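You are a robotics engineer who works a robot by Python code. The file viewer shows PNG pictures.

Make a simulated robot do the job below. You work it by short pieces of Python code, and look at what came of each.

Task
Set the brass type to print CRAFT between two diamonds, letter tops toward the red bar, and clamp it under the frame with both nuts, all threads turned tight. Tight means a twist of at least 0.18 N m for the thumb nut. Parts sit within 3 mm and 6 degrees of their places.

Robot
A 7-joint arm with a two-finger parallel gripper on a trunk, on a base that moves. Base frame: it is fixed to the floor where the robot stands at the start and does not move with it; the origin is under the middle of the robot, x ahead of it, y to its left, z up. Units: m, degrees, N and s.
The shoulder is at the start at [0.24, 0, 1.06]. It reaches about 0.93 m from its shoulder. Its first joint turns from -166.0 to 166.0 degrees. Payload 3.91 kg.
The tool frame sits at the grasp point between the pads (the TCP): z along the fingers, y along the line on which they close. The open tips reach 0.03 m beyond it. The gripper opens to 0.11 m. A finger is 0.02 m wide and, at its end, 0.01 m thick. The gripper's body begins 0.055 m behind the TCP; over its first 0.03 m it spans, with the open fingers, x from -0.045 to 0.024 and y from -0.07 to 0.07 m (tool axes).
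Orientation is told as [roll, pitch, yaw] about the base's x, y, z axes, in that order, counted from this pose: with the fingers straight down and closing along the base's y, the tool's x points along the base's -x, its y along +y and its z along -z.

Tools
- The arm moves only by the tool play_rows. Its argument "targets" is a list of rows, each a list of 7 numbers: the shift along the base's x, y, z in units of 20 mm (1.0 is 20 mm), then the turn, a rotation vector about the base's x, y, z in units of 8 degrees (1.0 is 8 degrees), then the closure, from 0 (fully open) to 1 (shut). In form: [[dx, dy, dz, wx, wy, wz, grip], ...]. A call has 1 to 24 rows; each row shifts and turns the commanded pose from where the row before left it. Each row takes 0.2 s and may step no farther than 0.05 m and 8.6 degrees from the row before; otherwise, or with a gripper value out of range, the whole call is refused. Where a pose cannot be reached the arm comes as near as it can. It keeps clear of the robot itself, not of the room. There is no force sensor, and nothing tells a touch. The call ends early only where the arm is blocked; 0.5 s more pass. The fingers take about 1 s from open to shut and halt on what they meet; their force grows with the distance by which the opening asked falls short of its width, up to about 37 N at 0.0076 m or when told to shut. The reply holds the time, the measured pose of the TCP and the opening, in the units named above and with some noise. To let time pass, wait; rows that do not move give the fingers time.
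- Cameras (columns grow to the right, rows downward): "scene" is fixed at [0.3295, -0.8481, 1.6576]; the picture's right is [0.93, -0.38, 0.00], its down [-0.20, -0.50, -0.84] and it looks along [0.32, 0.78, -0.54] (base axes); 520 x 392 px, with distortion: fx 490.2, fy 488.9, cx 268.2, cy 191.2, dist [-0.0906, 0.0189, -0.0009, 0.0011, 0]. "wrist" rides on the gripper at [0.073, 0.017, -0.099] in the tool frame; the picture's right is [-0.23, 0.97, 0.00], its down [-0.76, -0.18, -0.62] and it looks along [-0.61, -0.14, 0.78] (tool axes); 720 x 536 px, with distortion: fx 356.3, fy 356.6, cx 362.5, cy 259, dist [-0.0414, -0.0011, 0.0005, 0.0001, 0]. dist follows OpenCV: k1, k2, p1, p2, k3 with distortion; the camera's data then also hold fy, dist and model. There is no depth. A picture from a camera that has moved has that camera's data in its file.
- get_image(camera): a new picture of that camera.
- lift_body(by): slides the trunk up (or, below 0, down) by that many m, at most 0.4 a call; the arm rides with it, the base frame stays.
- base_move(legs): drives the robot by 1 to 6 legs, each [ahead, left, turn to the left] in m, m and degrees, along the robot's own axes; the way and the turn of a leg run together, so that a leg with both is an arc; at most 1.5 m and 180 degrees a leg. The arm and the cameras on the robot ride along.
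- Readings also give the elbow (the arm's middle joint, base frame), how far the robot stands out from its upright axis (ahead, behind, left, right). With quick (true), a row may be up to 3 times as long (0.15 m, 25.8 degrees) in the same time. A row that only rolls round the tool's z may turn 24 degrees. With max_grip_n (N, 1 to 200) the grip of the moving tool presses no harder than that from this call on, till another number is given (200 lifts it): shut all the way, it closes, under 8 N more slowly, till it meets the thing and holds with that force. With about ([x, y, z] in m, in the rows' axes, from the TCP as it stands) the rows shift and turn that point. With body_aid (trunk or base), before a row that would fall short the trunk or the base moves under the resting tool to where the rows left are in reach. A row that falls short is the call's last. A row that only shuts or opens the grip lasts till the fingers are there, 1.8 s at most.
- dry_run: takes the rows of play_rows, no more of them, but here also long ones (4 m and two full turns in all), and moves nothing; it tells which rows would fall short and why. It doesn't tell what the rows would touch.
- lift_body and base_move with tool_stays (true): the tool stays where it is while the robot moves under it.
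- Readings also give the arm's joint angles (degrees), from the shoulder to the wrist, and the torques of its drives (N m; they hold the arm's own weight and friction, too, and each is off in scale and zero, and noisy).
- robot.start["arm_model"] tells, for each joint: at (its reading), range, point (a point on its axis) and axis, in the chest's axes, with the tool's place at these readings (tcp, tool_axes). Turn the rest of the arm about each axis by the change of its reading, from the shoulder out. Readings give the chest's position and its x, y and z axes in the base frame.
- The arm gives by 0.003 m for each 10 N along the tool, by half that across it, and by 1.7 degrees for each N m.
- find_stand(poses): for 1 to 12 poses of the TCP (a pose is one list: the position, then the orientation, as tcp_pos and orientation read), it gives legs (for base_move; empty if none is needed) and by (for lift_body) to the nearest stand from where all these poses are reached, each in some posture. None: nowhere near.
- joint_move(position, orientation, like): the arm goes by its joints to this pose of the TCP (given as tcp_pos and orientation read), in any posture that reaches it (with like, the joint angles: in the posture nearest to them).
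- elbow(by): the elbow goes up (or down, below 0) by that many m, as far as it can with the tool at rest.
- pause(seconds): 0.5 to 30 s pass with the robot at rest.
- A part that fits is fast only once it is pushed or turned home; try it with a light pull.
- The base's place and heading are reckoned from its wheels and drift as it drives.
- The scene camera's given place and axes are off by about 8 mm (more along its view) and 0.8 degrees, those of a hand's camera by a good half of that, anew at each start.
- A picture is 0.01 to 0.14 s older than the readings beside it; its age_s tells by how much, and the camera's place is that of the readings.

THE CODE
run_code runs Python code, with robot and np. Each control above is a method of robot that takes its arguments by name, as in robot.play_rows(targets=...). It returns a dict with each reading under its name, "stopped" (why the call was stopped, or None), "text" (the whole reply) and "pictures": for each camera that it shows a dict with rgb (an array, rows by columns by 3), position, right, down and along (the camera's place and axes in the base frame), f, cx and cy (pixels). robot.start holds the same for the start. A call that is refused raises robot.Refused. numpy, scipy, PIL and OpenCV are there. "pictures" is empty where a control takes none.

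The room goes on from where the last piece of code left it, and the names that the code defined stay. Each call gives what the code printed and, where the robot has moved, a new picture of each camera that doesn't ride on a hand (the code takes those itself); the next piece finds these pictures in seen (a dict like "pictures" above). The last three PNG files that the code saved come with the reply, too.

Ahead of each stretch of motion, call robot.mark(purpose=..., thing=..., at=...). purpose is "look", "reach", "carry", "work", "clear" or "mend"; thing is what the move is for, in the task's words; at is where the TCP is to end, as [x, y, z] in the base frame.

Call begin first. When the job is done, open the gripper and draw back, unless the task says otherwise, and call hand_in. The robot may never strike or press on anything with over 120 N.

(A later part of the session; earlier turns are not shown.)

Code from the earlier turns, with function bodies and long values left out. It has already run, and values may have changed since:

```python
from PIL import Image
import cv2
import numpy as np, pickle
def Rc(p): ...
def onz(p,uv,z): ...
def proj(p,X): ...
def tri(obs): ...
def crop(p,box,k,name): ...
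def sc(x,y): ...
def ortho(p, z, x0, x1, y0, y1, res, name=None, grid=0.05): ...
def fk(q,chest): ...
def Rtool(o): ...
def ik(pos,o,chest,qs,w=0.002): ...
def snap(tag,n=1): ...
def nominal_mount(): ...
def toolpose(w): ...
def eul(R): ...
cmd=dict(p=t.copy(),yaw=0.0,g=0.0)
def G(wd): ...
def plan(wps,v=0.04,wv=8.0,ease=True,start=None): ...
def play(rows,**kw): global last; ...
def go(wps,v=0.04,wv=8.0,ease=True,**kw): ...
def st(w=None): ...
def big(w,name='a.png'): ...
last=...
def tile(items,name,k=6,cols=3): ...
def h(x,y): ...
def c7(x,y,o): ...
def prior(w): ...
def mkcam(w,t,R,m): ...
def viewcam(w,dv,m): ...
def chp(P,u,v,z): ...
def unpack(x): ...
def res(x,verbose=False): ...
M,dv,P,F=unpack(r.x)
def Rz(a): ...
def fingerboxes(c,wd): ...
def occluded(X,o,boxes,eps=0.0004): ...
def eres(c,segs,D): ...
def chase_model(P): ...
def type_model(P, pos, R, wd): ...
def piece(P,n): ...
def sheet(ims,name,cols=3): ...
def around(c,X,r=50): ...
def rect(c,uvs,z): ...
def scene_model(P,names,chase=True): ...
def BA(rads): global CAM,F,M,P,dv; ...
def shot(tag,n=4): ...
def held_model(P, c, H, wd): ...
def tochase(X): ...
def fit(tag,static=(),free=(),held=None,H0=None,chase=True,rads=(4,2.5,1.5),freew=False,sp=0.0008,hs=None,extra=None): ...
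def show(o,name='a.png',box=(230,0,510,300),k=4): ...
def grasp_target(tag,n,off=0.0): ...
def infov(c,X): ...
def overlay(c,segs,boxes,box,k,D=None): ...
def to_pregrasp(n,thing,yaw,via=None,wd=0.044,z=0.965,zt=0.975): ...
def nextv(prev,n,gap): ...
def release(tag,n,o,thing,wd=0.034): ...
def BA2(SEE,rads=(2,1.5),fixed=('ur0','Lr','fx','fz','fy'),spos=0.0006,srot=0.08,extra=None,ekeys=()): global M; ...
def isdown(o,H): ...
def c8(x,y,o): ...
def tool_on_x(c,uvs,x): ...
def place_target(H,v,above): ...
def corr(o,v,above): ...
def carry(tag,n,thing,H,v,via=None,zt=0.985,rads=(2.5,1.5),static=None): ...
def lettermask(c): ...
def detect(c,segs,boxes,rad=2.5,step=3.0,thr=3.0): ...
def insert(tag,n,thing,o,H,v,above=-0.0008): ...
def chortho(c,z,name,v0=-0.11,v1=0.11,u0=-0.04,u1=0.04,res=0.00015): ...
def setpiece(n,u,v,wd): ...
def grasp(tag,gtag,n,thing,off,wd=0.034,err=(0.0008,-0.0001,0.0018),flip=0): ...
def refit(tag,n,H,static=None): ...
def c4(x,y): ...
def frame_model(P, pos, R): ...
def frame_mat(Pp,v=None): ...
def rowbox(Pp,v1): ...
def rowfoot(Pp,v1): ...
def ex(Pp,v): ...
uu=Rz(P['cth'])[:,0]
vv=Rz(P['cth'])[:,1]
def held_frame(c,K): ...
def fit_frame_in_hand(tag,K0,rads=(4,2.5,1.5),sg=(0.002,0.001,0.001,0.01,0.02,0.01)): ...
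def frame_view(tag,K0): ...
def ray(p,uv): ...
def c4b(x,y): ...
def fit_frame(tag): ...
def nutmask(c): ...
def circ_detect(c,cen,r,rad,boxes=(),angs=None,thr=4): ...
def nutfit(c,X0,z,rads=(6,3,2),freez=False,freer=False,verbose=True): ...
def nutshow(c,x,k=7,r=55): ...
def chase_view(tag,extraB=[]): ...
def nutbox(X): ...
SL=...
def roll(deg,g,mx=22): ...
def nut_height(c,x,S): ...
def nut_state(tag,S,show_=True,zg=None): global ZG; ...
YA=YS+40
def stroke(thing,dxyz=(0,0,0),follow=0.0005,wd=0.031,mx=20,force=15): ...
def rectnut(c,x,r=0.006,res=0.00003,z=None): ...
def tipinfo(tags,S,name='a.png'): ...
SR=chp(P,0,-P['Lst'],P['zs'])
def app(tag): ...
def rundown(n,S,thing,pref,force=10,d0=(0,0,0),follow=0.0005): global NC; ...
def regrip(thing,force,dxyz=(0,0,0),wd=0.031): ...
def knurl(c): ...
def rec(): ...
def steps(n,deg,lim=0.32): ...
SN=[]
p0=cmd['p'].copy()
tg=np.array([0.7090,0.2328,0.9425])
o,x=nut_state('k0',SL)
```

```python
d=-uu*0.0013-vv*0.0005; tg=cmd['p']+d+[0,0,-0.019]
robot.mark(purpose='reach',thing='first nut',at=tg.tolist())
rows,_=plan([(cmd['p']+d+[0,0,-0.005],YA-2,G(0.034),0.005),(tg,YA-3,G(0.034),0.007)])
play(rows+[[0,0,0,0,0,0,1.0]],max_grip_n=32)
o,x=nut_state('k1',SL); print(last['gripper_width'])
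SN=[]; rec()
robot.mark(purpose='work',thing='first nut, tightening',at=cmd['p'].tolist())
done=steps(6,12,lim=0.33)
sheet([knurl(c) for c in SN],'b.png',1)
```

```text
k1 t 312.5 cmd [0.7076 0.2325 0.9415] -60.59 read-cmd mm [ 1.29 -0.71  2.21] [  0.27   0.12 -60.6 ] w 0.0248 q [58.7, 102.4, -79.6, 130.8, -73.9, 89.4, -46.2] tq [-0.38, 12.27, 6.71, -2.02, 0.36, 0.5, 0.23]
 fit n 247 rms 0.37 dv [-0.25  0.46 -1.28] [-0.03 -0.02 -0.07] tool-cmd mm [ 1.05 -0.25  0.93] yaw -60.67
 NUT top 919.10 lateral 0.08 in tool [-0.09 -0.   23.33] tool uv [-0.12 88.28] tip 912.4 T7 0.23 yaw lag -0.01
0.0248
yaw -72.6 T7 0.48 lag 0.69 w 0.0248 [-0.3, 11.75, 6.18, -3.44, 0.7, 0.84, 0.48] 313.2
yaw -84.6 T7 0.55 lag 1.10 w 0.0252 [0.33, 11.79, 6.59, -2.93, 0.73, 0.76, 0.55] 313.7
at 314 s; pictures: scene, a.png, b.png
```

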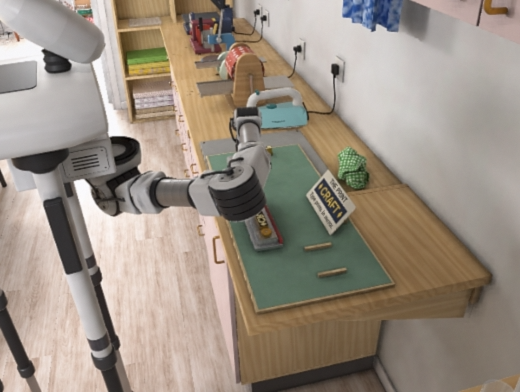

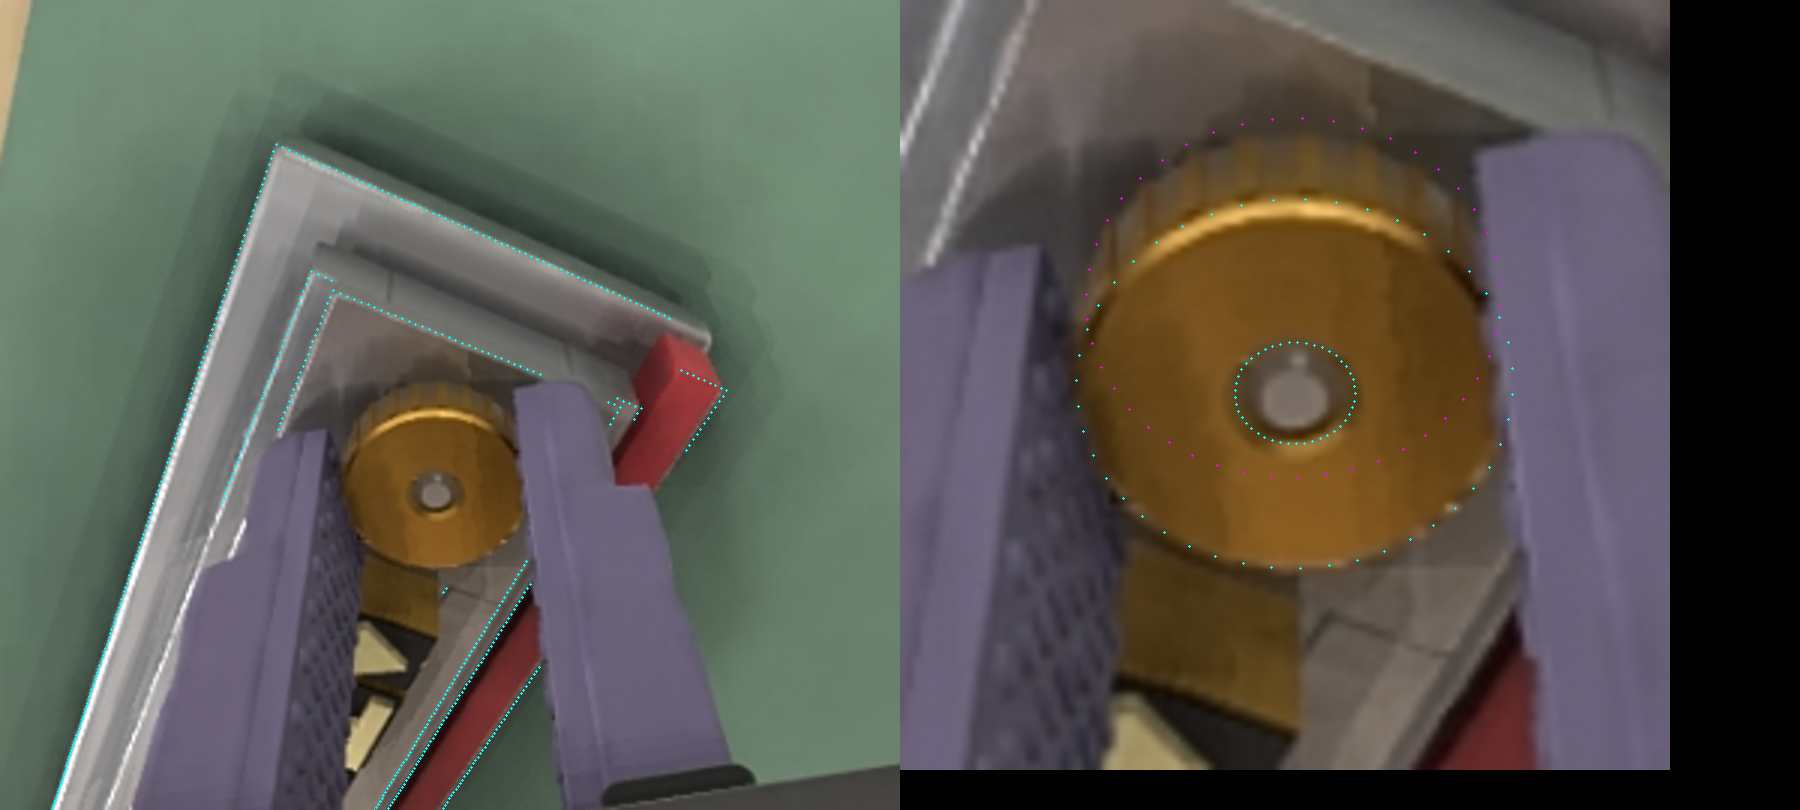

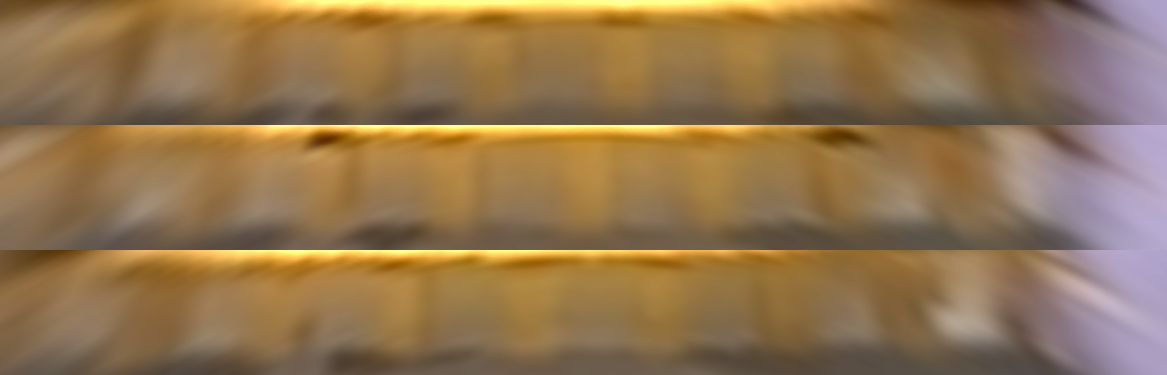

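```python
end=[0.68,0.215,1.07]
robot.mark(purpose='clear',thing='left thumb nut',at=end)
ok=play([[0,0,0,0,0,0,G(0.033)]])
print(ok,last['gripper_width'])
if ok and last['gripper_width']>0.028:
    p=cmd['p'].copy()
    ok=go([(p+[0,0,0.04],cmd['yaw'],G(0.033),0.02),(np.array(end),-92.0,0.0,0.03)])
    print(ok,last['text'])
    w=shot('fin'); big(w,'a.png')
```

```text
True 0.0332
True time: 316.4
tcp_pos: [0.6794, 0.215, 1.0712]
orientation: [0.1, -0.1, -92.0]
gripper_width: 0.1101
joint angles: [65.5, 113.0, -62.0, 126.0, -55.0, 96.8, -19.5]
joint torques: [-0.47, 11.12, 6.06, -7.43, -0.16, -0.47, 0.25]
elbow: [0.5233, -0.1073, 1.2118]
joints allow a turn about the tool's z of: [30.0, -160.0]
trunk travel left (down, up): [-0.575, 0.107]
robot x, y, heading: [0.1173, 0.1793, -0.2]
stands out: [0.63, 0.34, 0.34, 0.35]
chest position: [0.2591, 0.1771, 1.0578]
chest axes: [[1.0, 0.0002, 0.0001], [-0.0002, 1.0, 0.0001], [-0.0001, -0.0001, 1.0]]
fin t 316.4 cmd [0.68  0.215 1.07 ] -92.0 read-cmd mm [-0.04 -0.23  2.07] [  0.11   0.06 -92.  ] w 0.1101 q [65.5, 113.0, -62.0, 126.0, -55.0, 96.8, -19.5] tq [-0.47, 11.12, 6.06, -7.43, -0.16, -0.47, 0.25]
at 316 s; pictures: scene, a.png
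```

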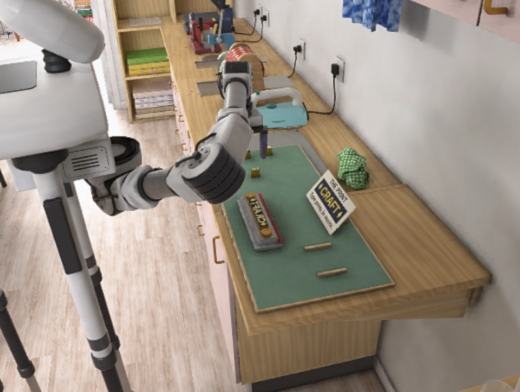

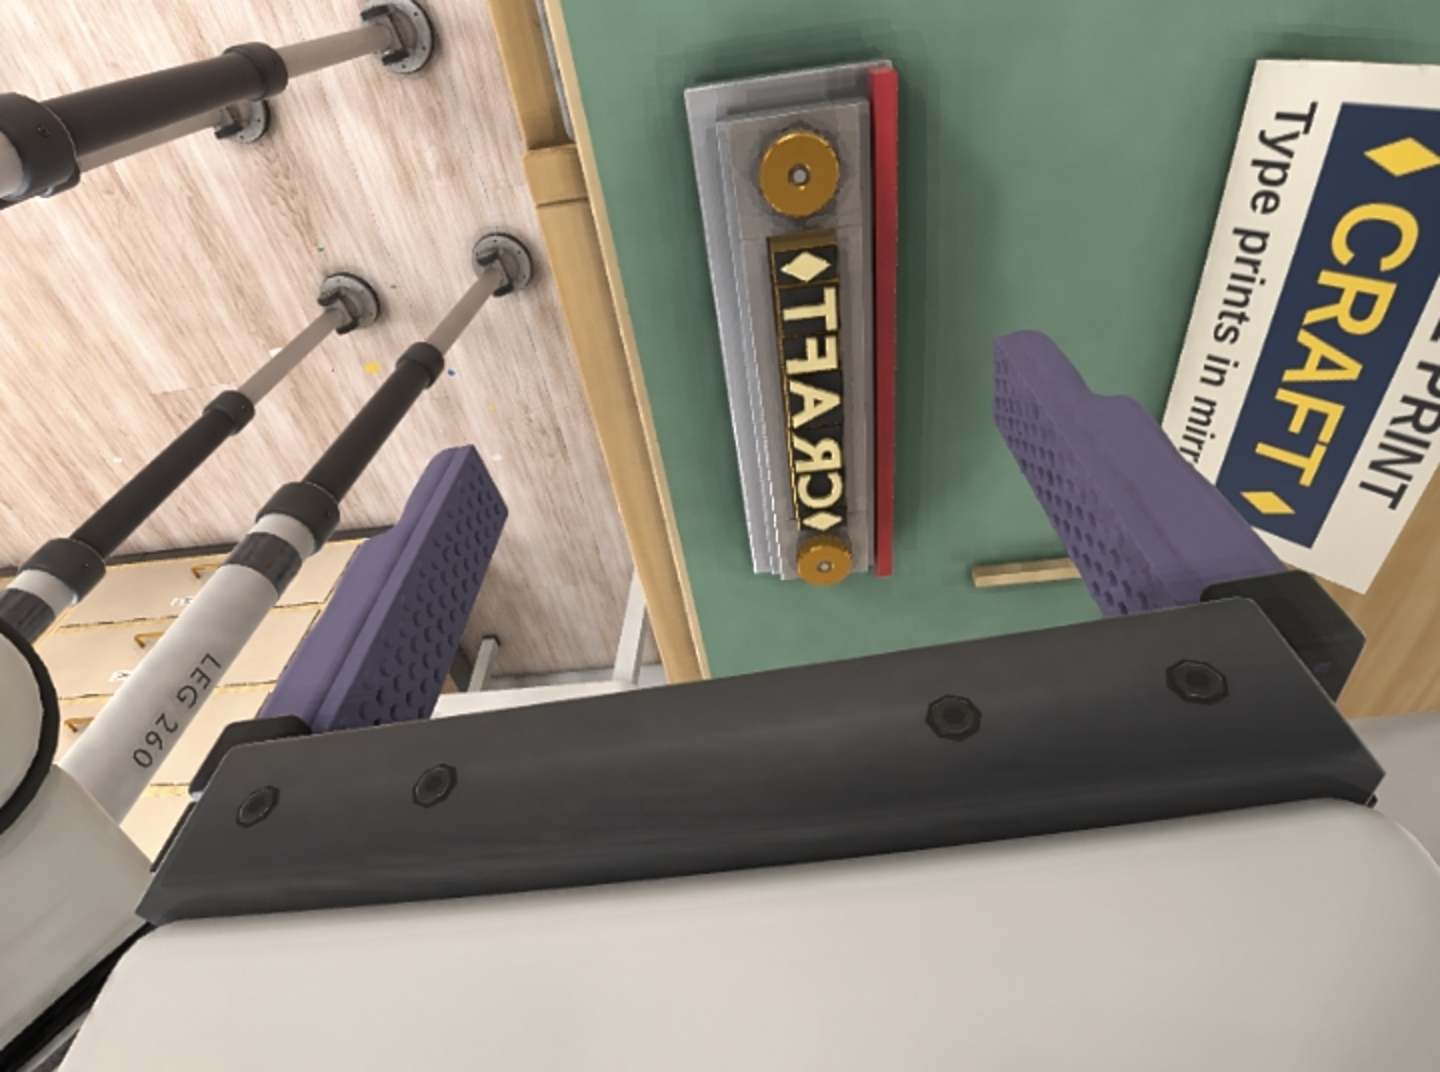

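```python
im=Image.fromarray(w['rgb']).crop((325,15,475,310)).resize((600,1180),Image.LANCZOS).rotate(90,expand=True)
out=Image.new('RGB',(1180,1200)); out.paste(im,(0,0)); out.paste(im.transpose(Image.FLIP_LEFT_RIGHT),(0,600)); out.save('b.png')
Image.fromarray(seen['scene']['rgb']).crop((200,110,420,320)).resize((1100,1050),Image.LANCZOS).save('c.png')
```

```text
at 316 s; pictures: b.png, c.png
```

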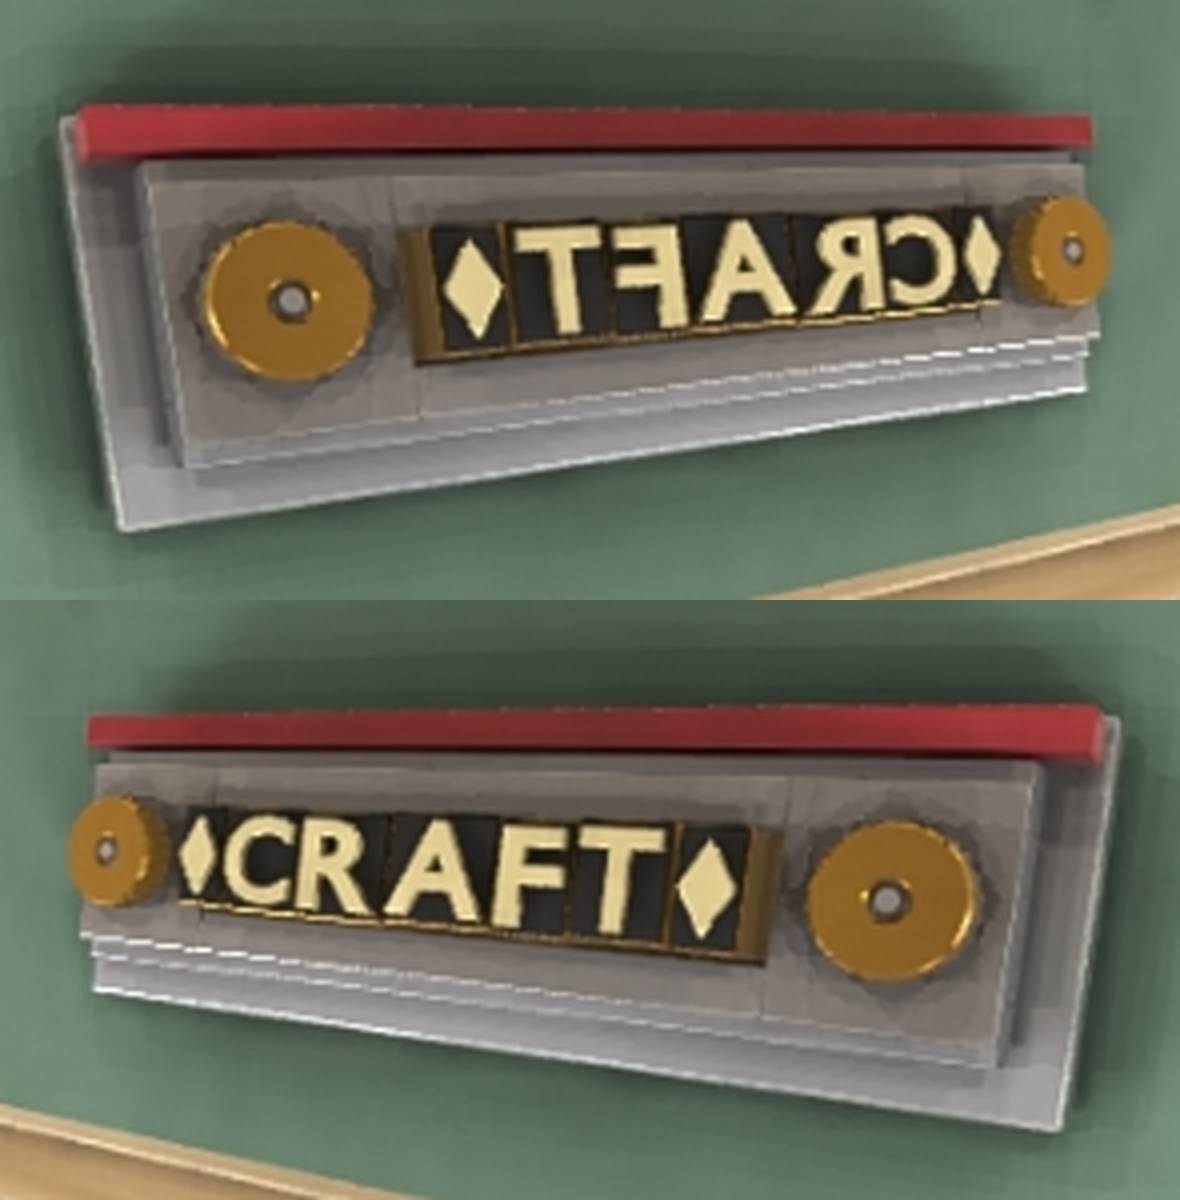

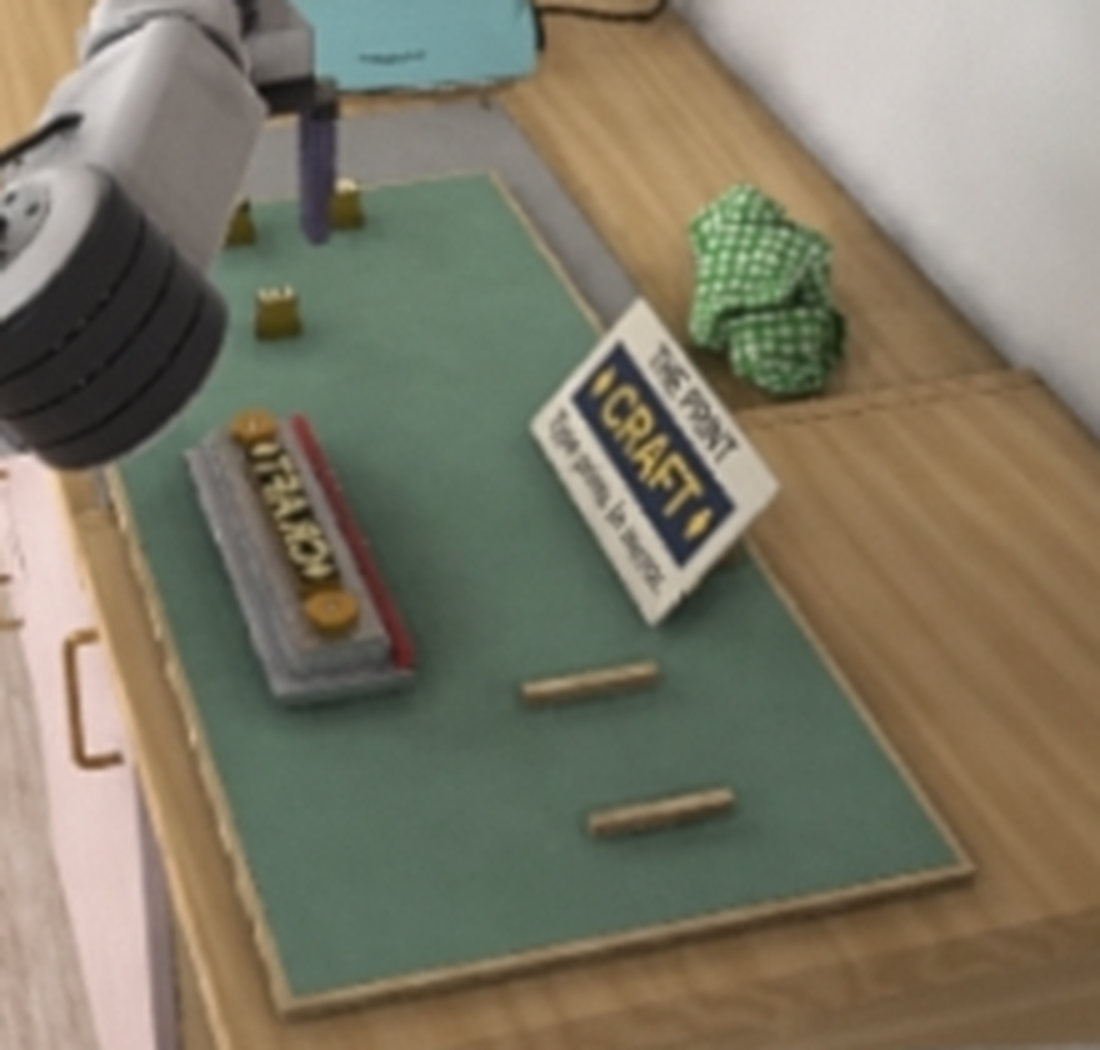

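Request:
hand_in()

```text
Handed in.
```

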